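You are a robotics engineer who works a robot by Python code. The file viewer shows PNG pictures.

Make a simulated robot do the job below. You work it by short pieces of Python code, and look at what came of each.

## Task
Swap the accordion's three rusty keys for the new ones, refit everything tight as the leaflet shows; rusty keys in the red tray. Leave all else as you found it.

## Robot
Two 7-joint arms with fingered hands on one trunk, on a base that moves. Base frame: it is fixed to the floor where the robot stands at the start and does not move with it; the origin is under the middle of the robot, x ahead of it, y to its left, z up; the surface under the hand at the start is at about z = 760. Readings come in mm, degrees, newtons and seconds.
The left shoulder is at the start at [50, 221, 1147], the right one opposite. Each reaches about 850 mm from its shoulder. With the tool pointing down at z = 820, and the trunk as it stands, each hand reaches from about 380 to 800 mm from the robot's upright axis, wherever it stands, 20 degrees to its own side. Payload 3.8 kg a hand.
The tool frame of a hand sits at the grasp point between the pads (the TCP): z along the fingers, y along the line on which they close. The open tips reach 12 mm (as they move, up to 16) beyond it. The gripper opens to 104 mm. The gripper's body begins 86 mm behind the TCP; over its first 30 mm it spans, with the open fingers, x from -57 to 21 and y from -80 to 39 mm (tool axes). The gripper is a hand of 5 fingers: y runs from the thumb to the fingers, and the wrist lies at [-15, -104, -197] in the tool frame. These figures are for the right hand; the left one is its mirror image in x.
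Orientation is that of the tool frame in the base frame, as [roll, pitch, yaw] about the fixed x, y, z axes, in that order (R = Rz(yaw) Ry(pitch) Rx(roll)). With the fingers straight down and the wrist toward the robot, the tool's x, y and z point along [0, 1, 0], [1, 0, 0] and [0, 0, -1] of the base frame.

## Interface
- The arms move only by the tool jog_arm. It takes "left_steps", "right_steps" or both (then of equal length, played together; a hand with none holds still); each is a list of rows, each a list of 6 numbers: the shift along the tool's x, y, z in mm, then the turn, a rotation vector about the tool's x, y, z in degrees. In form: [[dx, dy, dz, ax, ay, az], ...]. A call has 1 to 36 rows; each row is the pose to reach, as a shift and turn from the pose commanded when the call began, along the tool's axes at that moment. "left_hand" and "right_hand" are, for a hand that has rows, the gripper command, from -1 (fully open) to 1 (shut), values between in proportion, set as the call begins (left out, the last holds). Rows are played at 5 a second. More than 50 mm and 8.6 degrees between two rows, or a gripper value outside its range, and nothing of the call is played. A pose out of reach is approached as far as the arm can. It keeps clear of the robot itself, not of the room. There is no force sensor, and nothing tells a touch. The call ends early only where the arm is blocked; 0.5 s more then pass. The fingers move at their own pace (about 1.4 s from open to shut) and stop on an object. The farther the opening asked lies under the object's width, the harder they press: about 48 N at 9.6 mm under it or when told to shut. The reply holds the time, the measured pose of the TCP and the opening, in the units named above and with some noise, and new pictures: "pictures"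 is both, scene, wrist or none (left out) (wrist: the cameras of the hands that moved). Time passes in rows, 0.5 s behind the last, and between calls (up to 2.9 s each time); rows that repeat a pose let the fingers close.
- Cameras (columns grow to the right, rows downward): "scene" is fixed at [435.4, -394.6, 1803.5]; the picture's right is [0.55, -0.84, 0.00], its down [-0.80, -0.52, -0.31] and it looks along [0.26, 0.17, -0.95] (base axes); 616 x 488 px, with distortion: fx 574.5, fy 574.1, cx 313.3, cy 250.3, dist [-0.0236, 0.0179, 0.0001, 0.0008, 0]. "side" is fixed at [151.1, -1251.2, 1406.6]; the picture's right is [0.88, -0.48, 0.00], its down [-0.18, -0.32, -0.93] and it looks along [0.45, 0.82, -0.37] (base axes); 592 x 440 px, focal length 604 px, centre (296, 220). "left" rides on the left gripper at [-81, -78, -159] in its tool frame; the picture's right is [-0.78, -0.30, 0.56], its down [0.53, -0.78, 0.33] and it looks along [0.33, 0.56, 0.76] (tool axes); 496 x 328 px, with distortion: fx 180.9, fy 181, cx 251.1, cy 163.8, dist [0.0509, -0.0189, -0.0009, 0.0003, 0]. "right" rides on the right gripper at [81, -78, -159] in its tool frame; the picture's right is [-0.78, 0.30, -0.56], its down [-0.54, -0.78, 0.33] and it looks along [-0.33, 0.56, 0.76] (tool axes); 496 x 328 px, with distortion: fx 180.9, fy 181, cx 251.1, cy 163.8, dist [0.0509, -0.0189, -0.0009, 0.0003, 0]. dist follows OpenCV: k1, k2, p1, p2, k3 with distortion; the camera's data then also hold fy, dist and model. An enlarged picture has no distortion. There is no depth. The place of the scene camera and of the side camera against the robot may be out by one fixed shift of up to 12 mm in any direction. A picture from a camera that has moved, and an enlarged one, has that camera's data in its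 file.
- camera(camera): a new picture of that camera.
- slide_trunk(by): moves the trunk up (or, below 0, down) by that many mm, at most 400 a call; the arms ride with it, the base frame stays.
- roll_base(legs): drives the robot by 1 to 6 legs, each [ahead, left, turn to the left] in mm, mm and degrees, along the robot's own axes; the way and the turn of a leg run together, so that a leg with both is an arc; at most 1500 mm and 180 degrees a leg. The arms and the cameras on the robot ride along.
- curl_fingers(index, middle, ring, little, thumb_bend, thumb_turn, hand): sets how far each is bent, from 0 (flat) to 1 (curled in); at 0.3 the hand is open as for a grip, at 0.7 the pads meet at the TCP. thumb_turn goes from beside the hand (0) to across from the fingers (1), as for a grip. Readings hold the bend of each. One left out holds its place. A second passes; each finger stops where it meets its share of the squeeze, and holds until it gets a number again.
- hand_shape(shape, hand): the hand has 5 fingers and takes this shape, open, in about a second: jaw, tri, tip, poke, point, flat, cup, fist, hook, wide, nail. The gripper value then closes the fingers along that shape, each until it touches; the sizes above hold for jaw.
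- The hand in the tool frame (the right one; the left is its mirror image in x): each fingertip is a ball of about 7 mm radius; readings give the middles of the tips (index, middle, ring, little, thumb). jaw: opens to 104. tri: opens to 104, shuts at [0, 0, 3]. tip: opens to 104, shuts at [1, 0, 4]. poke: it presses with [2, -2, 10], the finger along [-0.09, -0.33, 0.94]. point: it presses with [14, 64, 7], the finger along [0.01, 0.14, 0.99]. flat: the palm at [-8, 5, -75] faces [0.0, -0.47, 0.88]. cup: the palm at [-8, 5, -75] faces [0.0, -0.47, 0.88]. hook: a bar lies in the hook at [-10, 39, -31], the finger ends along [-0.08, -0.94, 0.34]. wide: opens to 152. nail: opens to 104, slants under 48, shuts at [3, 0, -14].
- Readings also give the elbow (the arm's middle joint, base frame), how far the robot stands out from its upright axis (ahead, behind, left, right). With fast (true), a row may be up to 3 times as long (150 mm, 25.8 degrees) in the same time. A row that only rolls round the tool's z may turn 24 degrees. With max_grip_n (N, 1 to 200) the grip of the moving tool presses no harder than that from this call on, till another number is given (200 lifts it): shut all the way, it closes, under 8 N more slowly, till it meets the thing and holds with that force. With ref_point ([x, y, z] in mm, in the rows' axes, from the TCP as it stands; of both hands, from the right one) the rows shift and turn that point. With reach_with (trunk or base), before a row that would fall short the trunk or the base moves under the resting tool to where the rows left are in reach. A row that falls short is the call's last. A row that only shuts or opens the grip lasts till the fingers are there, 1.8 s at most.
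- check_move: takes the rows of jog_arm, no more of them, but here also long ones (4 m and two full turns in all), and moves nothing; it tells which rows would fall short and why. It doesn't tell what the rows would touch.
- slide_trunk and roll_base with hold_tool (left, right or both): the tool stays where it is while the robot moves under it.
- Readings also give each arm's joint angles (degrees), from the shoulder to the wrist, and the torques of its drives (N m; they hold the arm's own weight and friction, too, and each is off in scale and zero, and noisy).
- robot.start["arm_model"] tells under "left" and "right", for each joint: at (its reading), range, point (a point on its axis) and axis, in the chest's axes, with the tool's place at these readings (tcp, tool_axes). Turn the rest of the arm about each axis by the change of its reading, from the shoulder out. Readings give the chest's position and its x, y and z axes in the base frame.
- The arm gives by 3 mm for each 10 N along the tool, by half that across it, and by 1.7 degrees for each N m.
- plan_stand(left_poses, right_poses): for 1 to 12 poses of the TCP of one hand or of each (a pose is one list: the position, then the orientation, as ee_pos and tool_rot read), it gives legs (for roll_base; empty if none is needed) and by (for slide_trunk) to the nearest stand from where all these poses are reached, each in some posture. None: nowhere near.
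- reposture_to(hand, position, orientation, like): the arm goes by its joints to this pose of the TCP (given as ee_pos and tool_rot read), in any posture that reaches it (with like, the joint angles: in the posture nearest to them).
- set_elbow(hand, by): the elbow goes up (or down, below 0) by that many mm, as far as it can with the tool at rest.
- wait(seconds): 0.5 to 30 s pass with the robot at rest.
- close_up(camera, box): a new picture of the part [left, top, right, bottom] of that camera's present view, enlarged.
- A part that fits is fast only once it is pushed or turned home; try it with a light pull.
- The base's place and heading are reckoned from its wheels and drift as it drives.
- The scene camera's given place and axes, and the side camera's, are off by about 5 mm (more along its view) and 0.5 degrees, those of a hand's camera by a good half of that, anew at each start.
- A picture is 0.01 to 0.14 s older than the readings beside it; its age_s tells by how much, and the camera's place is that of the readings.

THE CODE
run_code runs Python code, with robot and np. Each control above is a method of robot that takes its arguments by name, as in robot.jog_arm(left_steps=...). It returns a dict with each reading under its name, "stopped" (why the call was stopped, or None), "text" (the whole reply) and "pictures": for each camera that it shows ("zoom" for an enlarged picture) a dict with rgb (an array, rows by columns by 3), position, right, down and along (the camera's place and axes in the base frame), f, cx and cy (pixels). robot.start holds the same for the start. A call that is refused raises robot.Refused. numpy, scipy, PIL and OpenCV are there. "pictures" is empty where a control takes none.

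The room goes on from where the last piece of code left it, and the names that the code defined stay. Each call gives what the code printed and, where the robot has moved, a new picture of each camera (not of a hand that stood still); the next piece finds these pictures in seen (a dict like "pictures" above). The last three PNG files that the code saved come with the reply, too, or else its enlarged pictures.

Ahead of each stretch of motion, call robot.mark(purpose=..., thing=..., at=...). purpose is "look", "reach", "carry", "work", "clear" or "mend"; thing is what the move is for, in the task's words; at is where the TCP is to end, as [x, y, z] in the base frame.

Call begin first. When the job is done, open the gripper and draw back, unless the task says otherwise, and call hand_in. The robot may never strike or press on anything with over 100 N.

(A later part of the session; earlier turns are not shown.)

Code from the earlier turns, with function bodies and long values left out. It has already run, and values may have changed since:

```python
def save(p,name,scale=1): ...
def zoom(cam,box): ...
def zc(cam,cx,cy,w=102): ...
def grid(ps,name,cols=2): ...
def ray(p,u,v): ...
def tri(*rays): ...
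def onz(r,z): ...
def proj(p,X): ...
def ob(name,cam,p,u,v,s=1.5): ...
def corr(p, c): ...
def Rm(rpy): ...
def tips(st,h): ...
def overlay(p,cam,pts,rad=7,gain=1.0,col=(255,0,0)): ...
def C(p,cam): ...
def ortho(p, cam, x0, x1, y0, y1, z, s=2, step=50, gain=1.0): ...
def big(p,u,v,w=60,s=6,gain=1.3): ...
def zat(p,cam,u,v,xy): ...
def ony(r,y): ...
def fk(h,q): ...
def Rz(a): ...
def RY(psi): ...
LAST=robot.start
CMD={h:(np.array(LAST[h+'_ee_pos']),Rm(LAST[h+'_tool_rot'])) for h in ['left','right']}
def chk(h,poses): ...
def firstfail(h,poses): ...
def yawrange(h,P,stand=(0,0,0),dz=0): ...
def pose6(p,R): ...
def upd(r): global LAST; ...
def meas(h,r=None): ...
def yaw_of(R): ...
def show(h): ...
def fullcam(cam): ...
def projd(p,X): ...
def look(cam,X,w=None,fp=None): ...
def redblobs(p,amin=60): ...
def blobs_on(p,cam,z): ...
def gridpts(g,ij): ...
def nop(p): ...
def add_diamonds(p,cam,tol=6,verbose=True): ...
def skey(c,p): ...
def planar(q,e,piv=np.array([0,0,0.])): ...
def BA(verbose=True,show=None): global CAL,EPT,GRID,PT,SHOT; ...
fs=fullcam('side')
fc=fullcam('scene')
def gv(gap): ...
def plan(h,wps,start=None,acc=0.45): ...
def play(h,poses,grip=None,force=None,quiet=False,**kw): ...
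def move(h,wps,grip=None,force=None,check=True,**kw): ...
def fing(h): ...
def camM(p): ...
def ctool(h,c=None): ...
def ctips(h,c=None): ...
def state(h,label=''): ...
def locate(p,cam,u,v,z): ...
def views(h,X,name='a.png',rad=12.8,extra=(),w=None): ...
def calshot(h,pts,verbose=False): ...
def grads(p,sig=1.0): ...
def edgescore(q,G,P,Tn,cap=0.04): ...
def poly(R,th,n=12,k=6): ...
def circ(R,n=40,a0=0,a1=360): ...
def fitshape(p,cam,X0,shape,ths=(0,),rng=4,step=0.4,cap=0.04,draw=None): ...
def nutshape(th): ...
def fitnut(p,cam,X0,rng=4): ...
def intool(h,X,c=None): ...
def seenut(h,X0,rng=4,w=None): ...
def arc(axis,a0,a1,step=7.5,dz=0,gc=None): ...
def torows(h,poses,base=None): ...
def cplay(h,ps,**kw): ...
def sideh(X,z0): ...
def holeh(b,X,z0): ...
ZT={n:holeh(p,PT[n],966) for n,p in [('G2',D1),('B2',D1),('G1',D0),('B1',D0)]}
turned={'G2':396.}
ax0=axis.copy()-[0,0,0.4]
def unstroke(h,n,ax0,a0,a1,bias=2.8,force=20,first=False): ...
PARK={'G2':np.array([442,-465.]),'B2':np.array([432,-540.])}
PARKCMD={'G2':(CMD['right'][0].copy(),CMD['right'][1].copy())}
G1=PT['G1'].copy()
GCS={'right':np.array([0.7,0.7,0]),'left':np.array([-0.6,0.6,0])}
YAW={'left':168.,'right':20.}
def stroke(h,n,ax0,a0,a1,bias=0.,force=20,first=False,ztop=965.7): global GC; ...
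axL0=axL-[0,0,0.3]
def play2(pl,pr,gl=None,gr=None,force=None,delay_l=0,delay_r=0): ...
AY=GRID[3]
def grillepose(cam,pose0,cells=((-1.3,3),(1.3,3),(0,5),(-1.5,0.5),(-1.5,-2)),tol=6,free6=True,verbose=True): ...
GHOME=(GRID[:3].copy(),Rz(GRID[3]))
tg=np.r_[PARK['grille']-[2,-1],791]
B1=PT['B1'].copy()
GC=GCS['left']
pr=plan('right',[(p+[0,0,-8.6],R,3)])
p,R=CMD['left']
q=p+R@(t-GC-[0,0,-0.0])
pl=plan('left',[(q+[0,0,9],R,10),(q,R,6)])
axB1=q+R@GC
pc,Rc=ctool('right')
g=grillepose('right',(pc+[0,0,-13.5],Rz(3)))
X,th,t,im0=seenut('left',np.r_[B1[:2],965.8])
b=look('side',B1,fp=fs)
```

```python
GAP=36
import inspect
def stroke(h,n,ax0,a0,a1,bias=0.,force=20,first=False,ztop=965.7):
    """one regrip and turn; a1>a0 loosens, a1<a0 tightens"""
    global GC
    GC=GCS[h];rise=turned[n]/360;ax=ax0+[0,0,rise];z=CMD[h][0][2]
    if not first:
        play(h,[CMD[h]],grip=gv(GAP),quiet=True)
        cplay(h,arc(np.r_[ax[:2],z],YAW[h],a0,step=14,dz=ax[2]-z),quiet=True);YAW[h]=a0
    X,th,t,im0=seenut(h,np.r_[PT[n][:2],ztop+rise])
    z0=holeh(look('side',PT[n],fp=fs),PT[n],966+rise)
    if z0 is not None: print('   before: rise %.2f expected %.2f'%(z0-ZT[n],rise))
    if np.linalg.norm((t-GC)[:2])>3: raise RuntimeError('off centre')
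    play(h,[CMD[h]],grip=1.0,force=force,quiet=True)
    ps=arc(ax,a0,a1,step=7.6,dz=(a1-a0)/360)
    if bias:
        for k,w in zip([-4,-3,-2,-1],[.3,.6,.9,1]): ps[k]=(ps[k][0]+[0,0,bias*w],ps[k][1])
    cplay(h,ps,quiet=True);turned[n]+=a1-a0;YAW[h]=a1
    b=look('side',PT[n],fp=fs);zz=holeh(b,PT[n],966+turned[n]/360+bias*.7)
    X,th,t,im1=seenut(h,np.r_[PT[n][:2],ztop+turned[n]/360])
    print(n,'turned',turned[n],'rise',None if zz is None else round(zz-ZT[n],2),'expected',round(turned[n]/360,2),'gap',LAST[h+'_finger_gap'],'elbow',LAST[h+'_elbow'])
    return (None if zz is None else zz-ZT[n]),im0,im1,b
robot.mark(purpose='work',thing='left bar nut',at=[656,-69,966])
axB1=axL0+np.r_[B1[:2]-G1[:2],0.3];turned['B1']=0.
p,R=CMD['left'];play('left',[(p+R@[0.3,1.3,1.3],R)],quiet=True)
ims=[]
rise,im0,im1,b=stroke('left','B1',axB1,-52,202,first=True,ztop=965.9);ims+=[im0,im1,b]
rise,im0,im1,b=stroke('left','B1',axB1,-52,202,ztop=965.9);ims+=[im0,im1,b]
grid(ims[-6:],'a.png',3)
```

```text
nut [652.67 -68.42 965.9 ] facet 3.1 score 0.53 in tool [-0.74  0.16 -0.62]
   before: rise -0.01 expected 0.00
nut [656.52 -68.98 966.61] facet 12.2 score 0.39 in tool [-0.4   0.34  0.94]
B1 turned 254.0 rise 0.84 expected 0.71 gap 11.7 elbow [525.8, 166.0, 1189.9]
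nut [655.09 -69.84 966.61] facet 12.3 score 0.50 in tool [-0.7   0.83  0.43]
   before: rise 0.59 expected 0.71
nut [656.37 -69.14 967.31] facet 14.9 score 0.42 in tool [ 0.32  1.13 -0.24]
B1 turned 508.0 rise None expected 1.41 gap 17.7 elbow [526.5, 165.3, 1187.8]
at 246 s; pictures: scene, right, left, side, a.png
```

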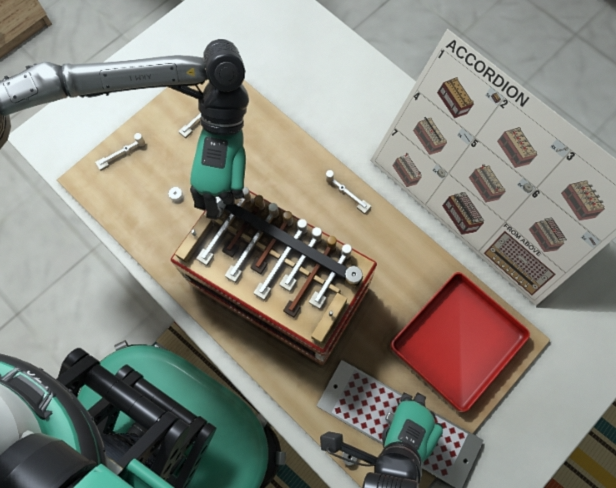

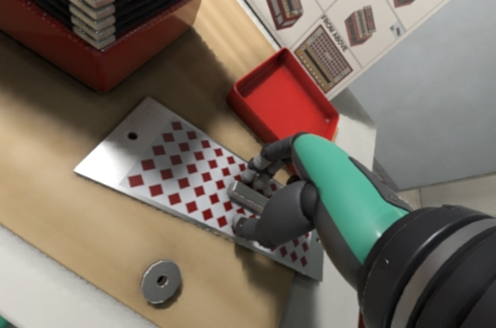

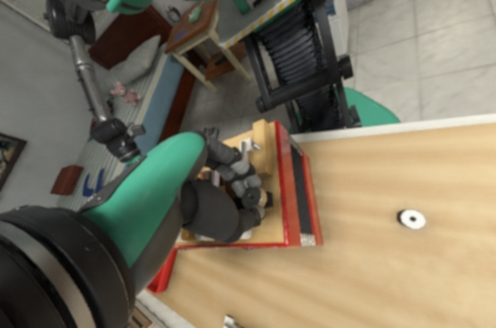

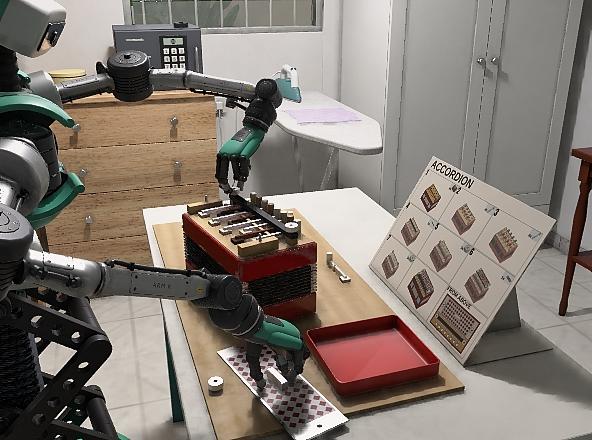

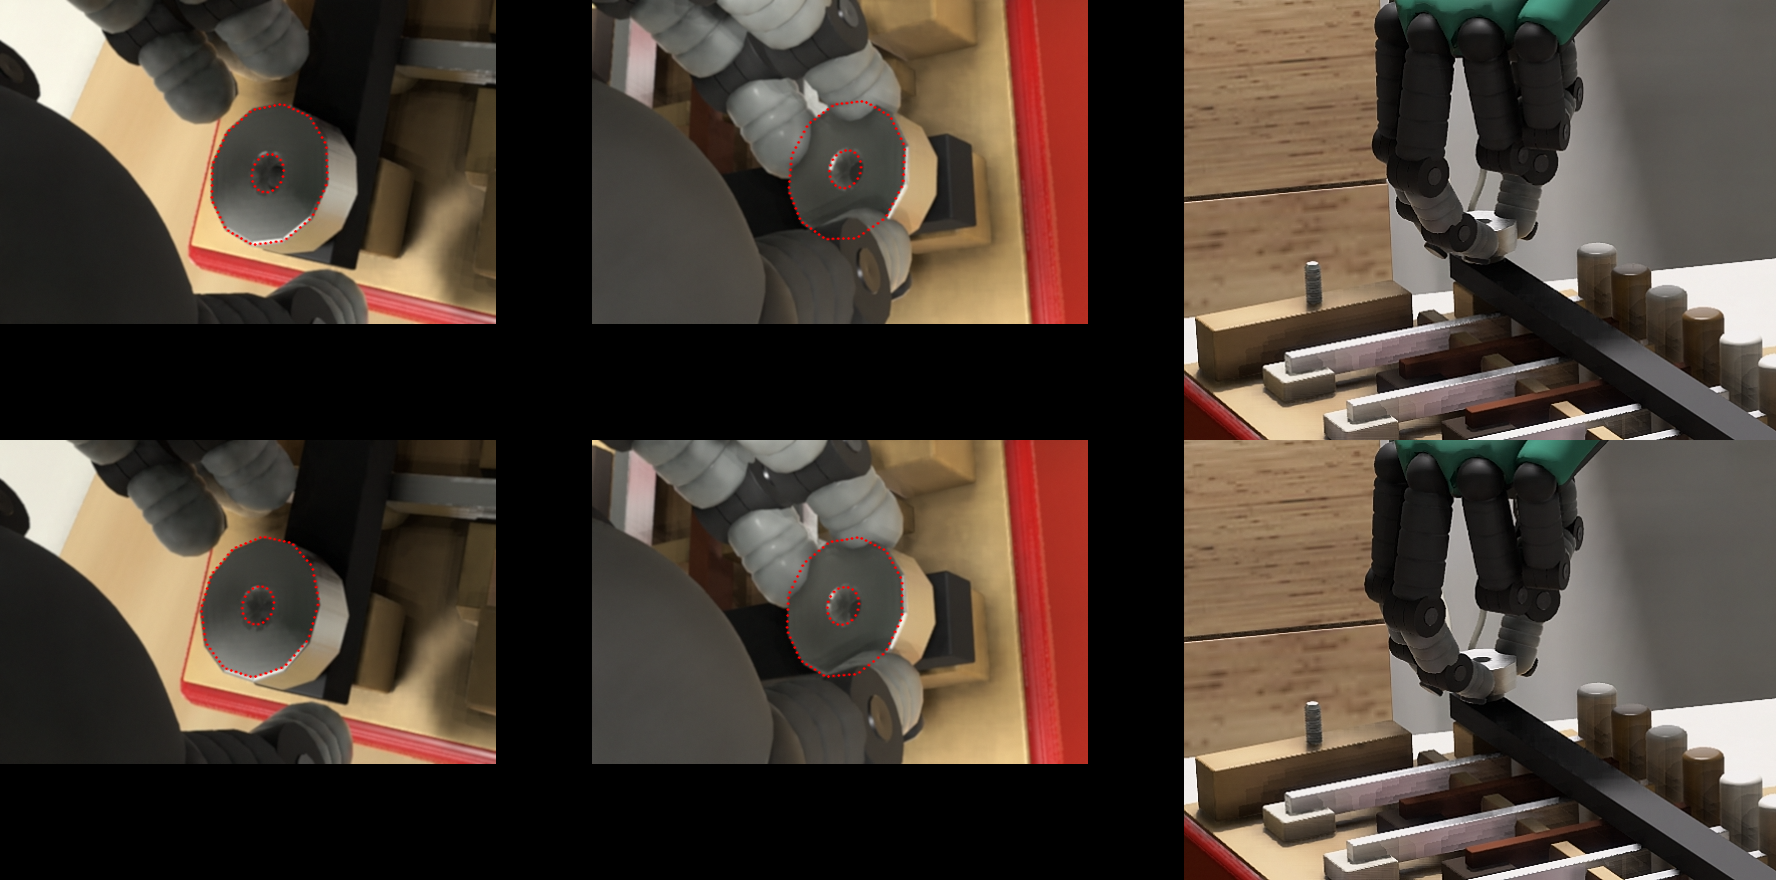

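```python
p,R=CMD['right']
robot.mark(purpose='clear',thing='grille',at=[560,-500,900])
move('right',[(p+[0,0,30],R,14),([560,-505,880],R)])
robot.mark(purpose='work',thing='left bar nut',at=[656,-69,970])
ims=[]
for k in range(3):
    rise,im0,im1,b=stroke('left','B1',axB1,-52,208,ztop=965.9);ims+=[im0,im1,b]
rise,im0,im1,b=stroke('left','B1',axB1,-52,172,bias=3.2,ztop=965.9);ims+=[im0,im1,b]
grid(ims[-6:],'a.png',3)
```

```text
right pos [ 562.4 -506.6  878.7] yaw 2.10 err [ 2.4 -1.6 -1.3] [-0.31  0.19  0.07] gap 35.7 stopped None t 248.0
nut [653.86 -69.7  967.31] facet 19.4 score 0.50 in tool [-0.39  0.73 -0.85]
   before: rise 1.37 expected 1.41
nut [656.35 -68.96 968.03] facet 8.7 score 0.41 in tool [-1.18 -0.07 -0.78]
B1 turned 768.0 rise None expected 2.13 gap 15.7 elbow [523.9, 179.2, 1195.4]
nut [653.56 -69.12 968.03] facet 8.1 score 0.56 in tool [-1.25  1.63 -1.59]
   before: rise 2.12 expected 2.13
nut [655.86 -69.63 968.76] facet 4.3 score 0.39 in tool [-1.08  0.1   0.21]
B1 turned 1028.0 rise None expected 2.86 gap 13.8 elbow [520.4, 178.0, 1193.1]
nut [653.32 -69.66 968.76] facet 1.7 score 0.55 in tool [-0.75 -0.32 -1.18]
   before: rise 2.89 expected 2.86
nut [656.93 -68.9  969.48] facet 12.1 score 0.39 in tool [-0.33  0.25 -0.11]
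B1 turned 1288.0 rise None expected 3.58 gap 14.3 elbow [521.1, 179.8, 1192.3]
nut [653.5  -69.16 969.48] facet 12.5 score 0.52 in tool [-1.18  0.39 -2.24]
   before: rise 3.56 expected 3.58
nut [652.79 -72.87 970.1 ] facet 25.4 score 0.40 in tool [3.01 2.81 4.2 ]
B1 turned 1512.0 rise 6.9 expected 4.2 gap 14.3 elbow [521.4, 110.5, 1195.3]
at 312 s; pictures: scene, right, left, side, a.png
```

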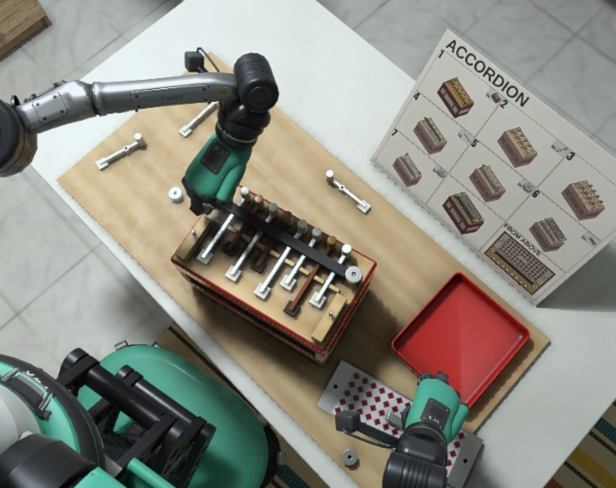

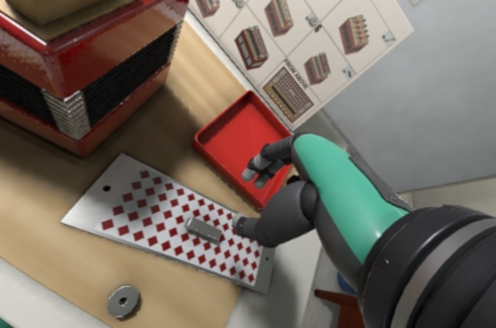

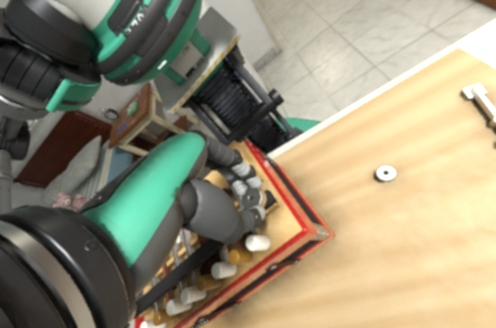

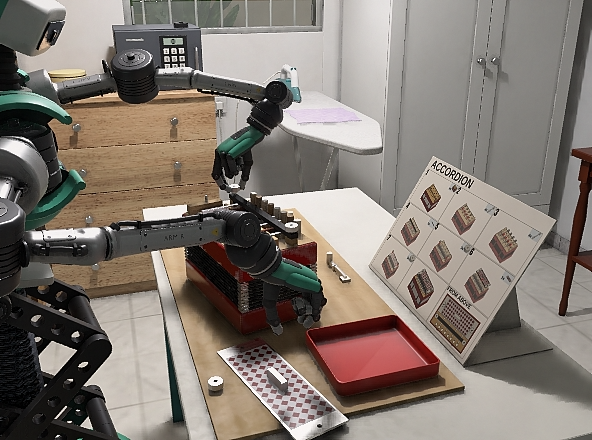

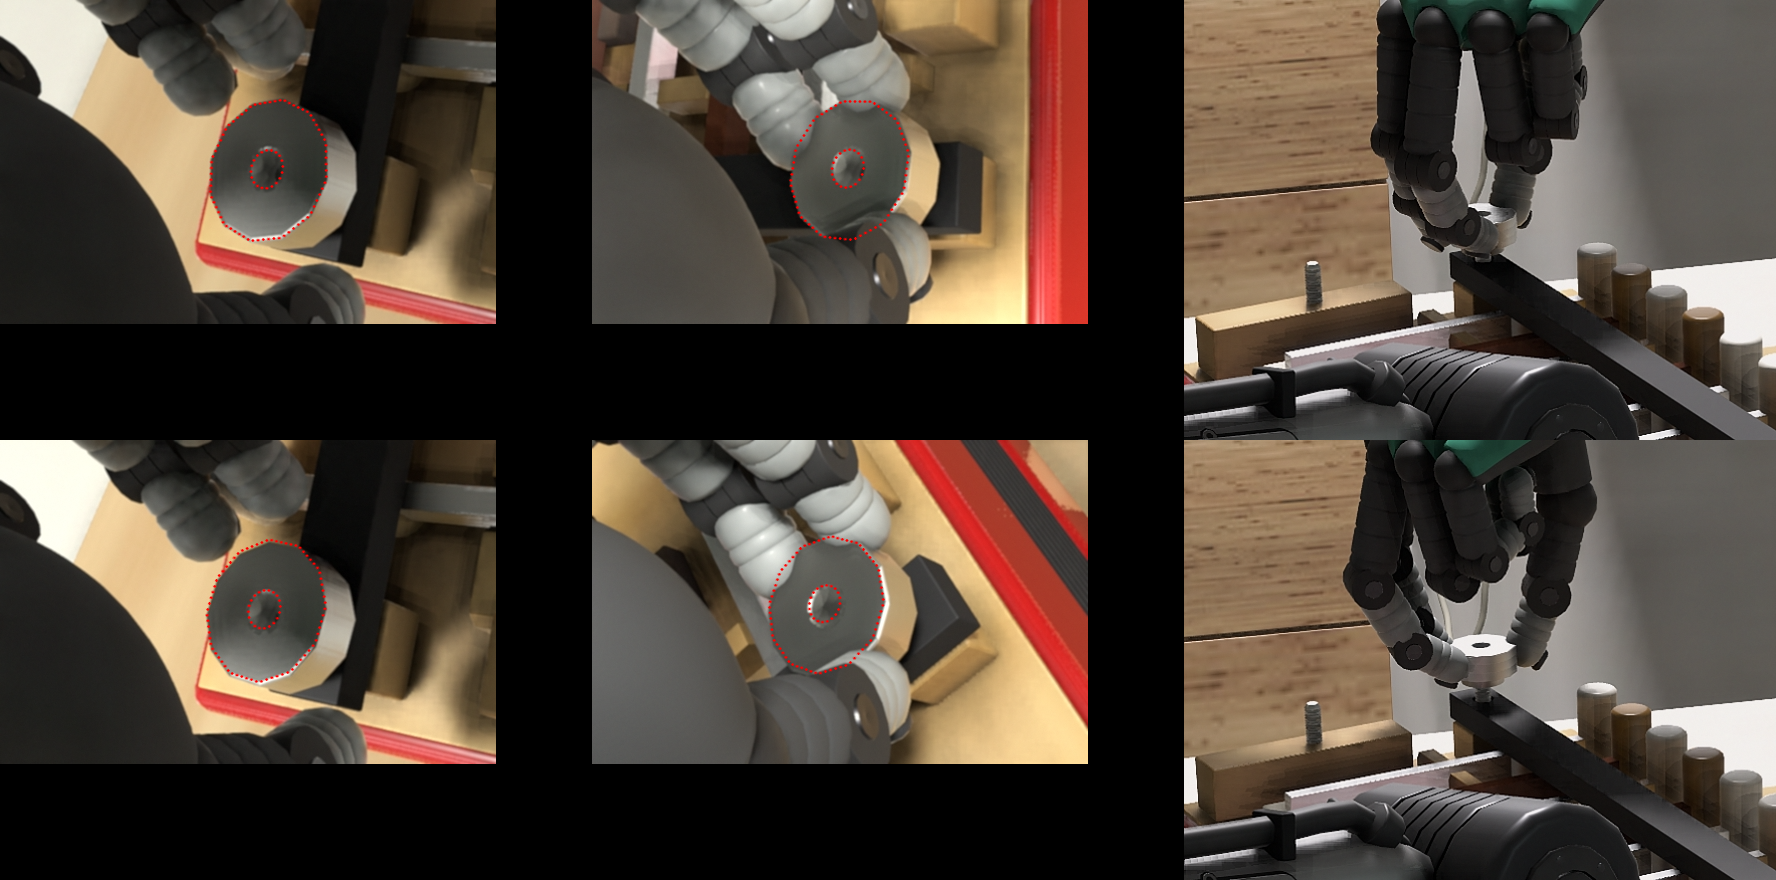

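```python
p,R=CMD['left'];tg=np.r_[PARK['B1']-[3,0],784.6]
robot.mark(purpose='carry',thing='left bar nut',at=list(tg))
pl=plan('left',[(p+[0,0,12],R,5),(p+[0,0,32],R,15),([655,60,1005],R),([tg[0],tg[1],920],R),(tg+[0,0,28],R,40),(tg+[0,0,7],R,14),(tg,R,3.5)])
B2=PT['B2'].copy();axB2=ax0+np.r_[B2[:2]-PT['G2'][:2],0.5];GC=GCS['right']
pr=plan('right',[([600,-470,1000],RY(-15),42,8.3),([655,-370,1020],RY(-60),42,8.3),(axB2+[0,0,26]-RY(-95)@GC,RY(-95),30,8.3)])
print(len(pl),len(pr))
play2(pl,pr,delay_r=max(0,len(pl)-len(pr)+1));YAW['right']=-95.
state('left');fing('right')
robot.mark(purpose='clear',thing='left bar nut',at=[660,148,830])
play('left',[CMD['left']],grip=gv(36),quiet=True)
pc,Rc=ctool('left');X,th,t,im0=seenut('left',np.r_[pc[:2],780.5]);PT['pB1']=X.copy()
PARKCMD['B1']=(CMD['left'][0].copy(),CMD['left'][1].copy())
state('right');X,th,t,im1=seenut('right',np.r_[B2[:2],966.3],rng=5)
grid([im0,im1],'a.png',2)
```

```text
18 14
left pos [657.9 146.5 782.8] yaw 172.10 err [ 0.9 -1.5 -1.8] [ 0.09 -0.11  0.1 ] gap 14.9 stopped None t 316.6
right pos [ 662.5 -321.2  991.2] yaw -94.80 err [ 1.89 -2.43 -2.15] [-0.12 -0.19  0.2 ] gap 35.7 stopped None t 316.6
 cam-TCP [659.02 147.88 782.05] yaw 172.05 | cam-cmd [ 2.02 -0.12 -2.55] [ 0.21 -0.04  0.05] | read-cmd [ 0.9 -1.5 -1.8] gap 14.9
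right tri tips [[9.3, 24.6, 3.9], [-9.1, 24.7, 3.5], [-25.2, -6.9, -55.4], [-36.1, -8.5, -61.9], [0.1, -25.7, 2.9]] bend [0.56, 0.56, 0.95, 0.96, 0.56, 1.0] elbow [460.7, -465.1, 1222.2] q [117.2, 41.2, -108.9, 99.7, 84.3, -114.3, 147.0] tau [13.35, -1.8, 6.65, -2.15, -0.42, -0.83, -0.02]
nut [657.82 145.83 780.5 ] facet 27.1 score 0.41 in tool [2.28 0.77 1.06]
 cam-TCP [ 663.92 -321.79  991.47] yaw -94.72 | cam-cmd [ 3.31 -3.02 -1.89] [-0.33 -0.15  0.28] | read-cmd [ 2.09 -2.33 -1.85] gap 35.7
nut [ 664.52 -322.66  966.3 ] facet 3.1 score 0.52 in tool [ 0.59  0.68 25.17]
at 318 s; pictures: scene, right, left, side, a.png
```

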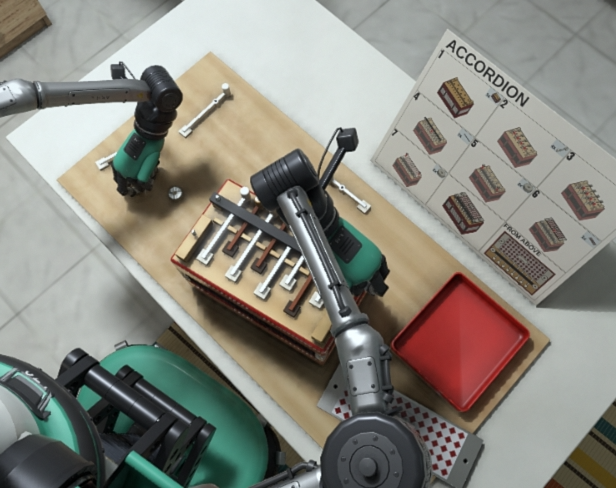

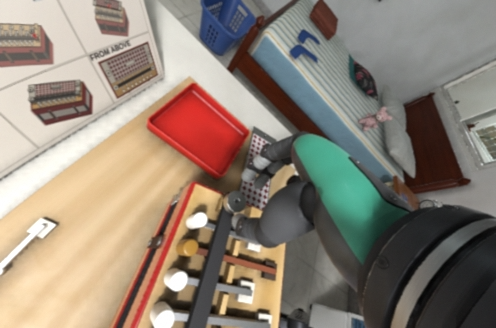

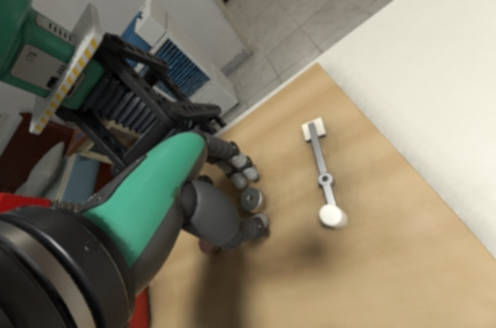

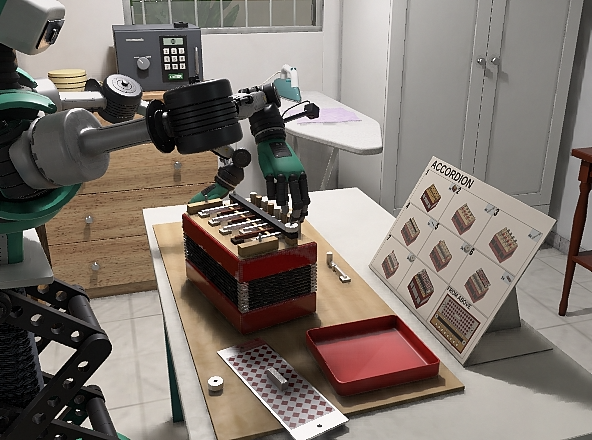

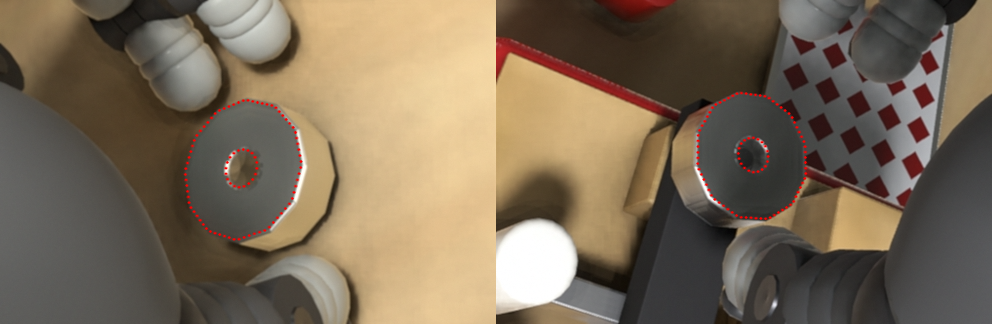

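```python
p,R=CMD['left'];pl=plan('left',[(p+[0,0,50],R,14)])
GC=GCS['right'];q=axB2-RY(-97)@GC
pr=plan('right',[(q+[0,0,9],RY(-97),10),(q,RY(-97),6)]);YAW['right']=-97.
play2(pl,pr)
robot.mark(purpose='work',thing='right bar nut',at=[666,-320,970])
turned['B2']=0.;ims=[]
rise,im0,im1,b=stroke('right','B2',axB2,-97,155,first=True,ztop=966.3);ims+=[im0,im1,b]
rise,im0,im1,b=stroke('right','B2',axB2,-97,155,ztop=966.3);ims+=[im0,im1,b]
grid(ims[-6:],'a.png',3)
```

```text
left pos [659.9 147.2 830.1] yaw 172.10 err [ 2.9 -0.8 -4.5] [ 0.09 -0.11  0.1 ] gap 36.8 stopped None t 320.2
right pos [ 662.3 -319.7  965.6] yaw -97.00 err [ 1.66 -0.95 -1.75] [ 0.01  0.1  -0.  ] gap 36.3 stopped None t 320.2
nut [ 663.88 -321.08  966.3 ] facet 1.5 score 0.43 in tool [ 0.25  1.11 -0.73]
nut [ 662.6  -321.59  967.  ] facet 20.0 score 0.38 in tool [ 0.84  0.97 -0.58]
B2 turned 252.0 rise 0.67 expected 0.7 gap 15.7 elbow [470.6, -458.9, 1193.5]
nut [ 664.84 -320.7   967.  ] facet 17.7 score 0.45 in tool [ 0.5  -0.19 -2.26]
nut [ 663.45 -320.55  967.7 ] facet 26.5 score 0.38 in tool [ 0.84 -0.49 -0.74]
B2 turned 504.0 rise 1.35 expected 1.4 gap 16.8 elbow [468.4, -461.4, 1196.2]
at 344 s; pictures: scene, right, left, side, a.png
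```

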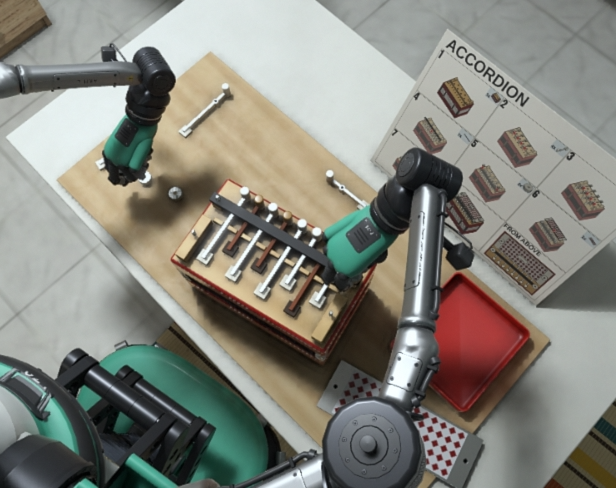

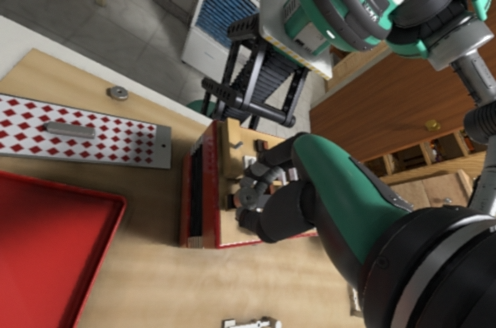

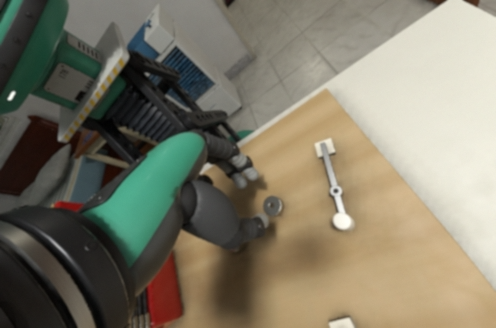

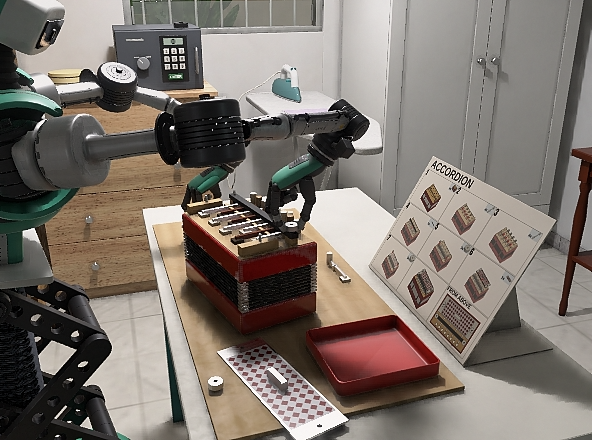

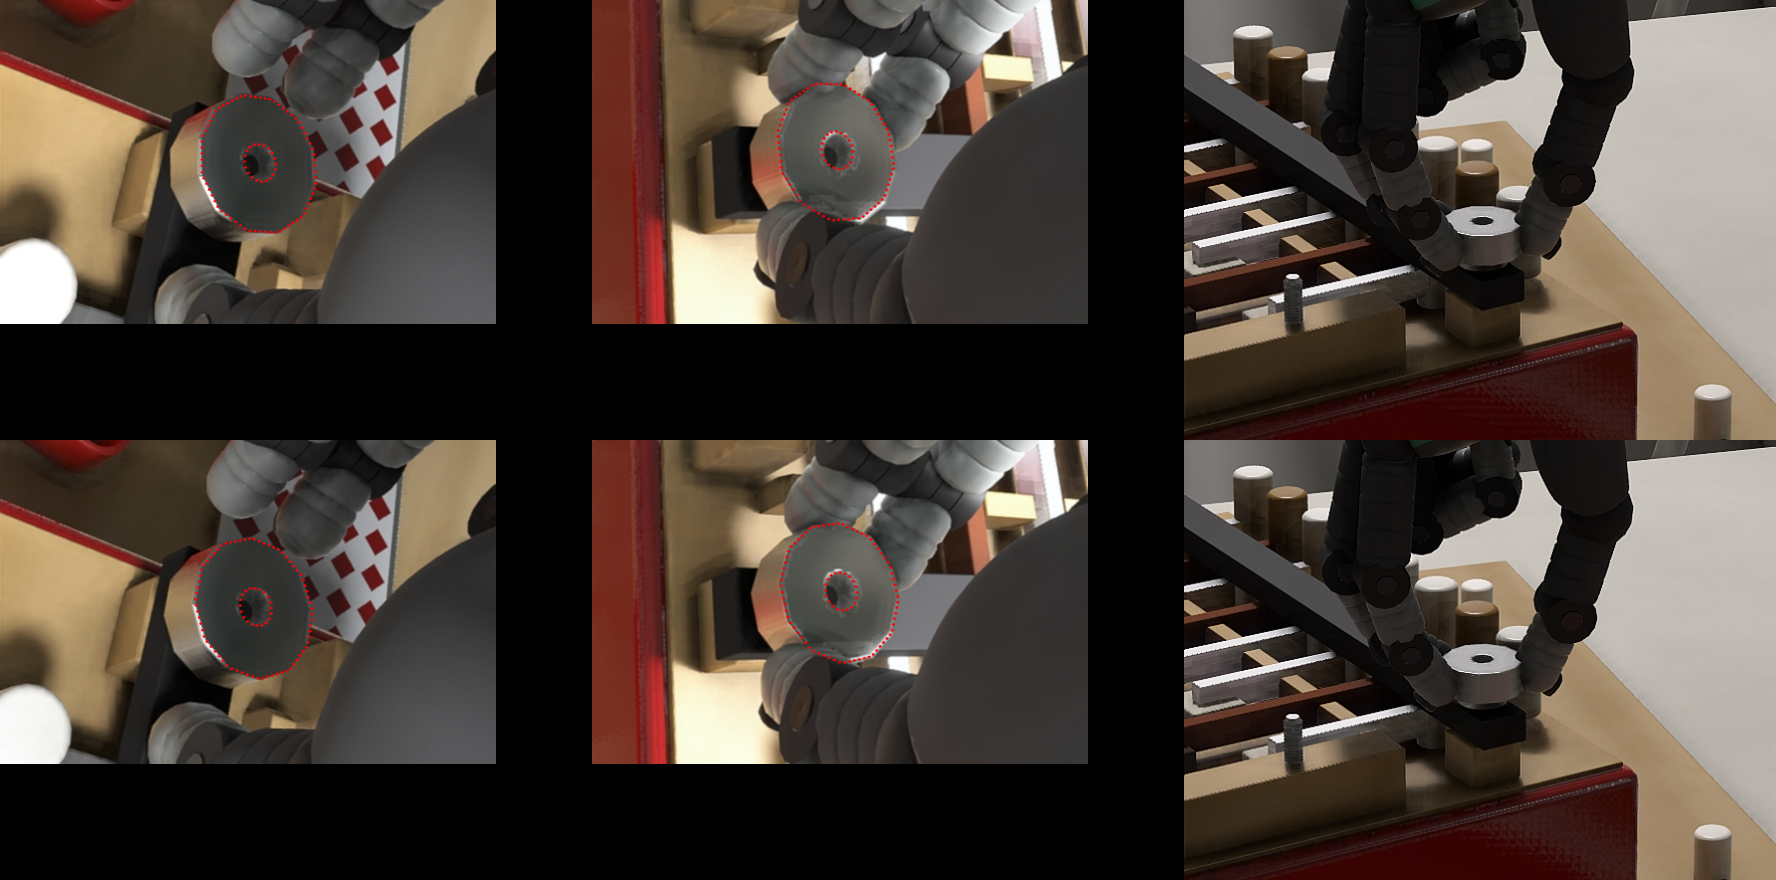

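```python
axB2=axB2+[0,0,0.7];ims=[]
for k in range(3):
    rise,im0,im1,b=stroke('right','B2',axB2,-97,155,ztop=966.3);ims+=[im0,im1,b]
rise,im0,im1,b=stroke('right','B2',axB2,-97,155,bias=3.2,ztop=966.3);ims+=[im0,im1,b]
grid(ims[-6:],'a.png',3)
```

```text
nut [ 662.93 -319.98  967.7 ] facet 26.7 score 0.48 in tool [ 0.79 -0.62 -0.74]
nut [ 661.77 -320.62  968.4 ] facet 8.0 score 0.35 in tool [ 0.53 -0.02  0.81]
B2 turned 756.0 rise 2.07 expected 2.1 gap 14.9 elbow [470.8, -459.1, 1192.9]
nut [ 662.34 -321.81  968.4 ] facet 10.3 score 0.42 in tool [-0.33  0.36  0.67]
nut [ 662.28 -320.65  969.1 ] facet 10.4 score 0.37 in tool [2.39 0.16 0.23]
B2 turned 1008.0 rise 2.72 expected 2.8 gap 16.5 elbow [468.9, -460.2, 1193.8]
nut [ 663.47 -320.91  969.1 ] facet 12.3 score 0.45 in tool [ 0.21 -0.46  0.11]
nut [ 661.96 -321.22  969.8 ] facet 26.6 score 0.36 in tool [-0.27 -0.33  0.18]
B2 turned 1260.0 rise 3.44 expected 3.5 gap 13.6 elbow [468.3, -458.6, 1194.2]
nut [ 662.54 -320.57  969.8 ] facet 27.3 score 0.44 in tool [ 0.78 -0.79  0.08]
nut [ 661.3 -321.4  970.5] facet 22.4 score 0.33 in tool [2.54 1.07 1.46]
B2 turned 1512.0 rise 5.21 expected 4.2 gap 15.7 elbow [471.1, -460.6, 1190.0]
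at 403 s; pictures: scene, right, side, a.png
```

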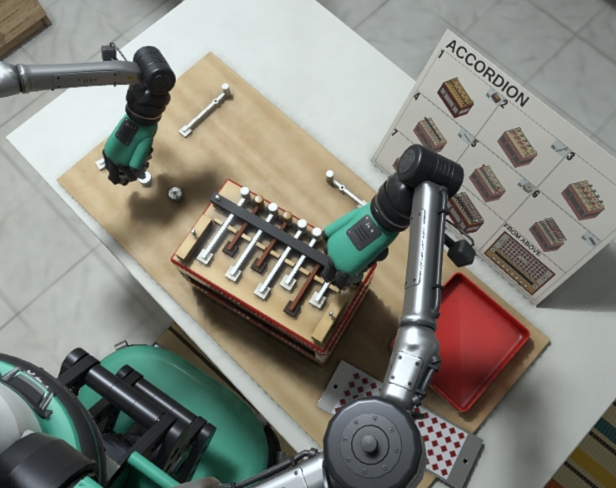

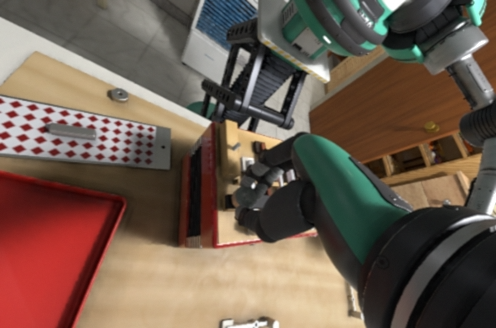

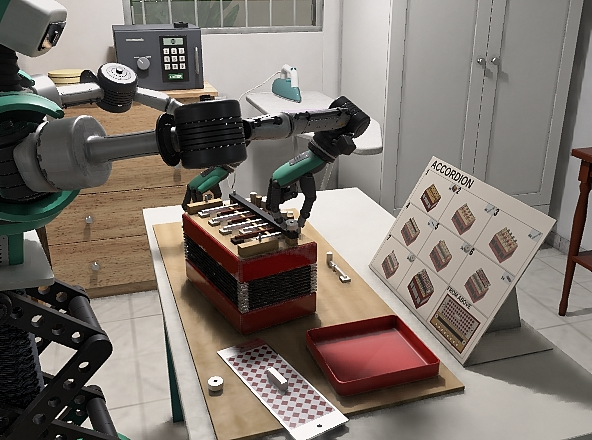

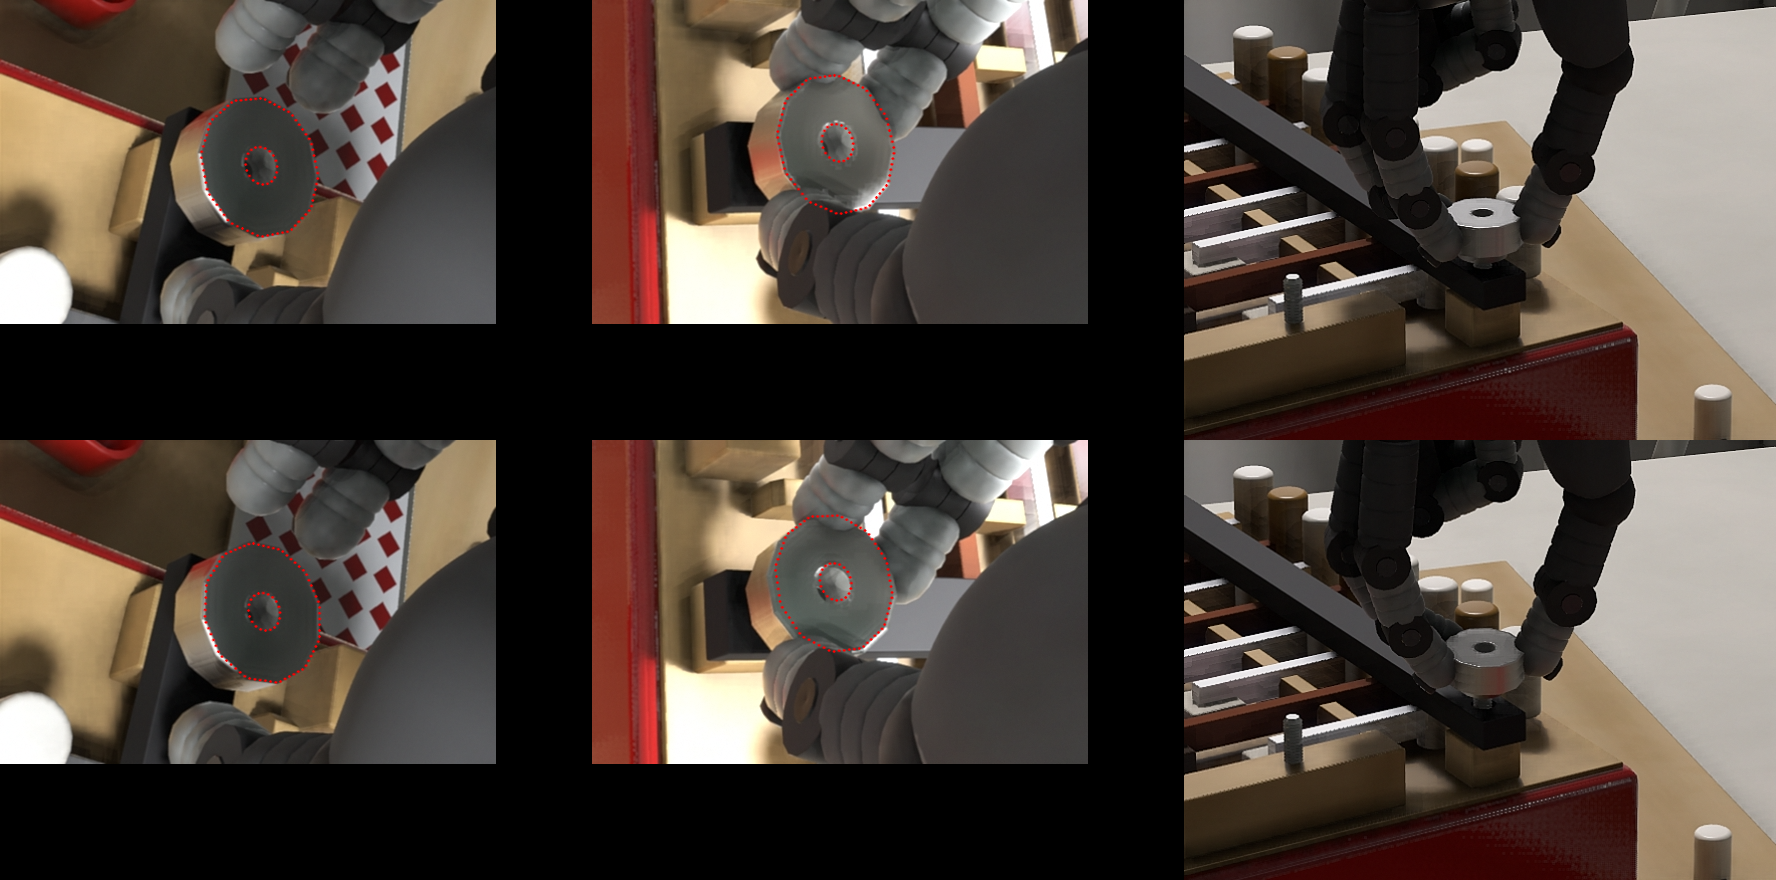

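```python
p,R=CMD['right'];tg=np.r_[PARK['B2']-[2,-1],781.5]
robot.mark(purpose='carry',thing='right bar nut',at=list(tg))
move('right',[(p+[0,0,10],R,4),(p+[0,0,18],R,8)],check=False);state('right');fing('right')
pc,Rc=ctool('right');X,th,t,im0=seenut('right',pc+[0,0,-0.5])
grid([im0,look('side',X,fp=fs)],'a.png',2)
```

```text
right pos [ 664.  -319.8  992.7] yaw 155.00 err [ 1.82 -0.61 -0.75] [-0.05  0.36 -0.  ] gap 15.7 stopped None t 404.9
 cam-TCP [ 664.39 -321.71  991.01] yaw 154.91 | cam-cmd [ 2.22 -2.52 -2.44] [ 0.07  0.3  -0.09] | read-cmd [ 1.82 -0.61 -0.75] gap 15.7
right tri tips [[8.0, 15.3, 4.3], [-8.1, 12.0, 2.5], [-25.0, -4.0, -65.4], [-37.3, -5.6, -70.1], [-0.5, -17.9, 2.9]] bend [0.64, 0.67, 1.0, 1.0, 0.62, 1.0] elbow [469.2, -455.6, 1202.8] q [112.4, 39.6, -110.2, 66.3, 133.7, -109.5, -127.1] tau [15.22, -0.96, 6.14, -1.8, 0.53, -0.64, 0.07]
nut [ 663.18 -325.19  990.51] facet 1.7 score 0.36 in tool [ 3.67 -0.38  0.5 ]
at 405 s; pictures: scene, right, side, a.png
```

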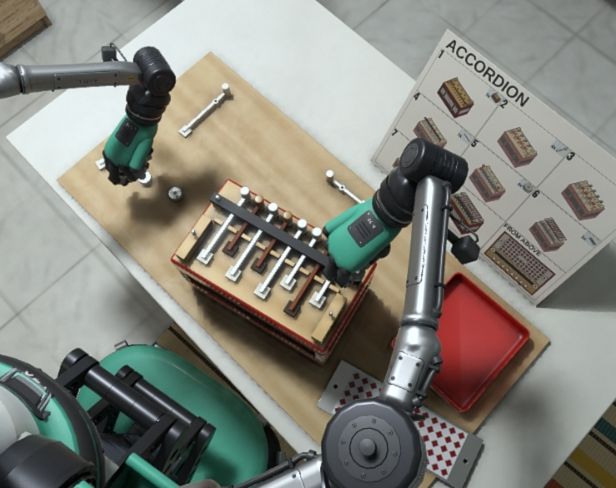

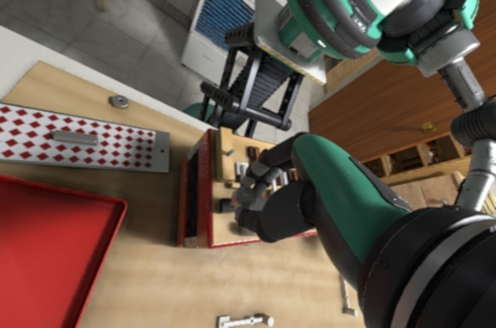

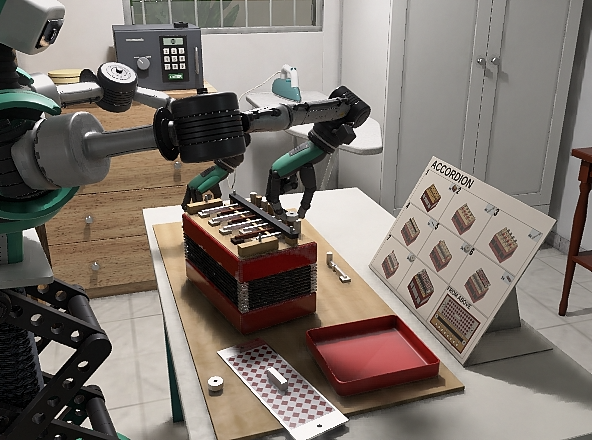

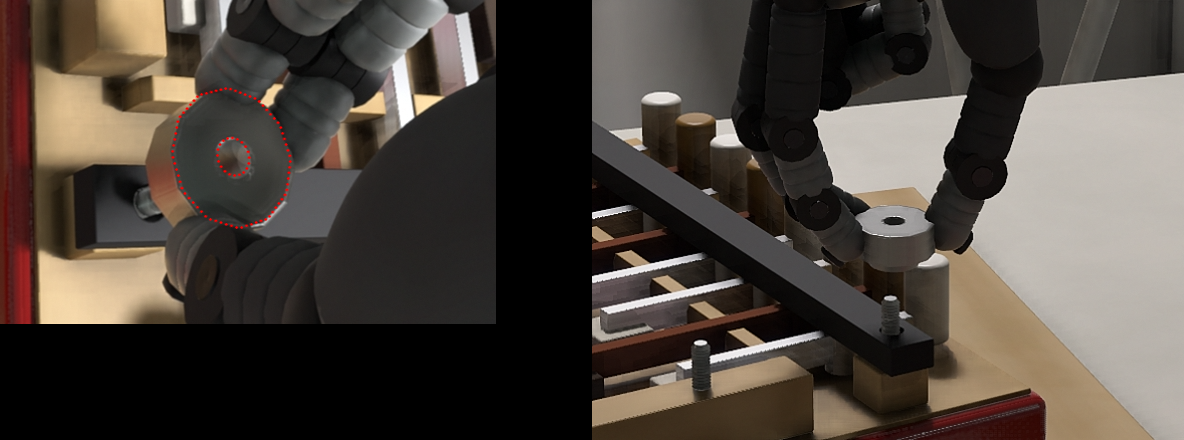

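```python
upd(robot.hand_shape(shape='tip',hand='left'));fing('left')
p,R=CMD['right'];tg=np.r_[PARK['B2']-[2,-1],787]
pr=plan('right',[(p+[0,-10,15],R,14),([560,-460,1000],RY(135),38,8.3),([445,-535,900],RY(110),38,8.3),(tg+[0,0,25],RY(100),36,8.3),(tg,RY(100),12)])
BARC=np.r_[(PT['B1'][:2]+PT['B2'][:2])/2,951.7]
p,R=CMD['left']
pl=plan('left',[([660,120,930],RY(140),40,8.3),([660,40,1015],RY(90),40,8.3),([BARC[0]-2,-150,1015],RY(25),40,8.3),([BARC[0]-2,BARC[1],985],RY(AY),25,8.3)])
print(len(pl),len(pr));play2(pl,pr,gl=gv(24));YAW['left']=AY
state('right');state('left');fing('left')
pc,Rc=ctool('right');X,th,t,im0=seenut('right',pc+[0,0,-0.5])
c=fullcam('left');a=look('left',BARC,fp=c,w=110);b=look('side',BARC+[0,0,10],fp=fs)
grid([im0,look('side',X,fp=fs),overlay(a,'left',ctips('left',c)[[0,4]]),overlay(b,'side',ctips('left',c)[[0,4]],gain=1.5)],'a.png',2)
```

```text
left tip tips [[-2.7, 54.7, 3.9], [9.6, -4.0, -44.2], [24.9, -7.2, -56.0], [36.1, -9.5, -62.4], [-0.3, -59.3, 1.8]] bend [0.33, 0.91, 0.95, 0.96, 0.34, 0.98] elbow [506.4, 259.2, 1149.3] q [101.6, 26.5, -122.0, 64.4, -57.5, 99.1, 22.7] tau [16.16, -0.28, 5.48, -2.47, 0.35, 0.77, -0.08]
22 16
left pos [ 662.1 -196.2  982.9] yaw 2.40 err [ 3.1  -1.44 -2.1 ] [-0.19 -0.21  0.12] gap 20.6 stopped None t 411.3
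right pos [ 431.9 -541.5  785. ] yaw 100.00 err [ 1.9 -2.5 -2. ] [-0.12  0.08  0.  ] gap 16.3 stopped None t 411.3
 cam-TCP [ 431.82 -540.68  786.64] yaw 99.95 | cam-cmd [ 1.82 -1.68 -0.36] [-0.03  0.17 -0.05] | read-cmd [ 1.9 -2.5 -2. ] gap 16.3
 cam-TCP [ 660.49 -195.5   980.06] yaw 2.50 | cam-cmd [ 1.49 -0.75 -4.94] [-0.2  -0.3   0.23] | read-cmd [ 3.1  -1.44 -2.1 ] gap 20.6
left tip tips [[0.2, 19.0, 4.4], [8.6, -4.7, -46.5], [25.3, -6.6, -55.5], [35.9, -8.3, -61.8], [0.0, -20.5, 3.0]] bend [0.6, 0.93, 0.95, 0.96, 0.62, 1.0] elbow [503.4, 126.8, 1257.8] q [123.2, 1.0, -109.1, 92.0, -102.8, 72.9, -82.9] tau [14.18, 3.08, 7.0, -3.76, -0.47, 0.26, -0.11]
nut [ 428.64 -541.85  786.14] facet 12.7 score 0.52 in tool [ 3.33 -0.6   0.51]
at 411 s; pictures: scene, right, left, side, a.png
```

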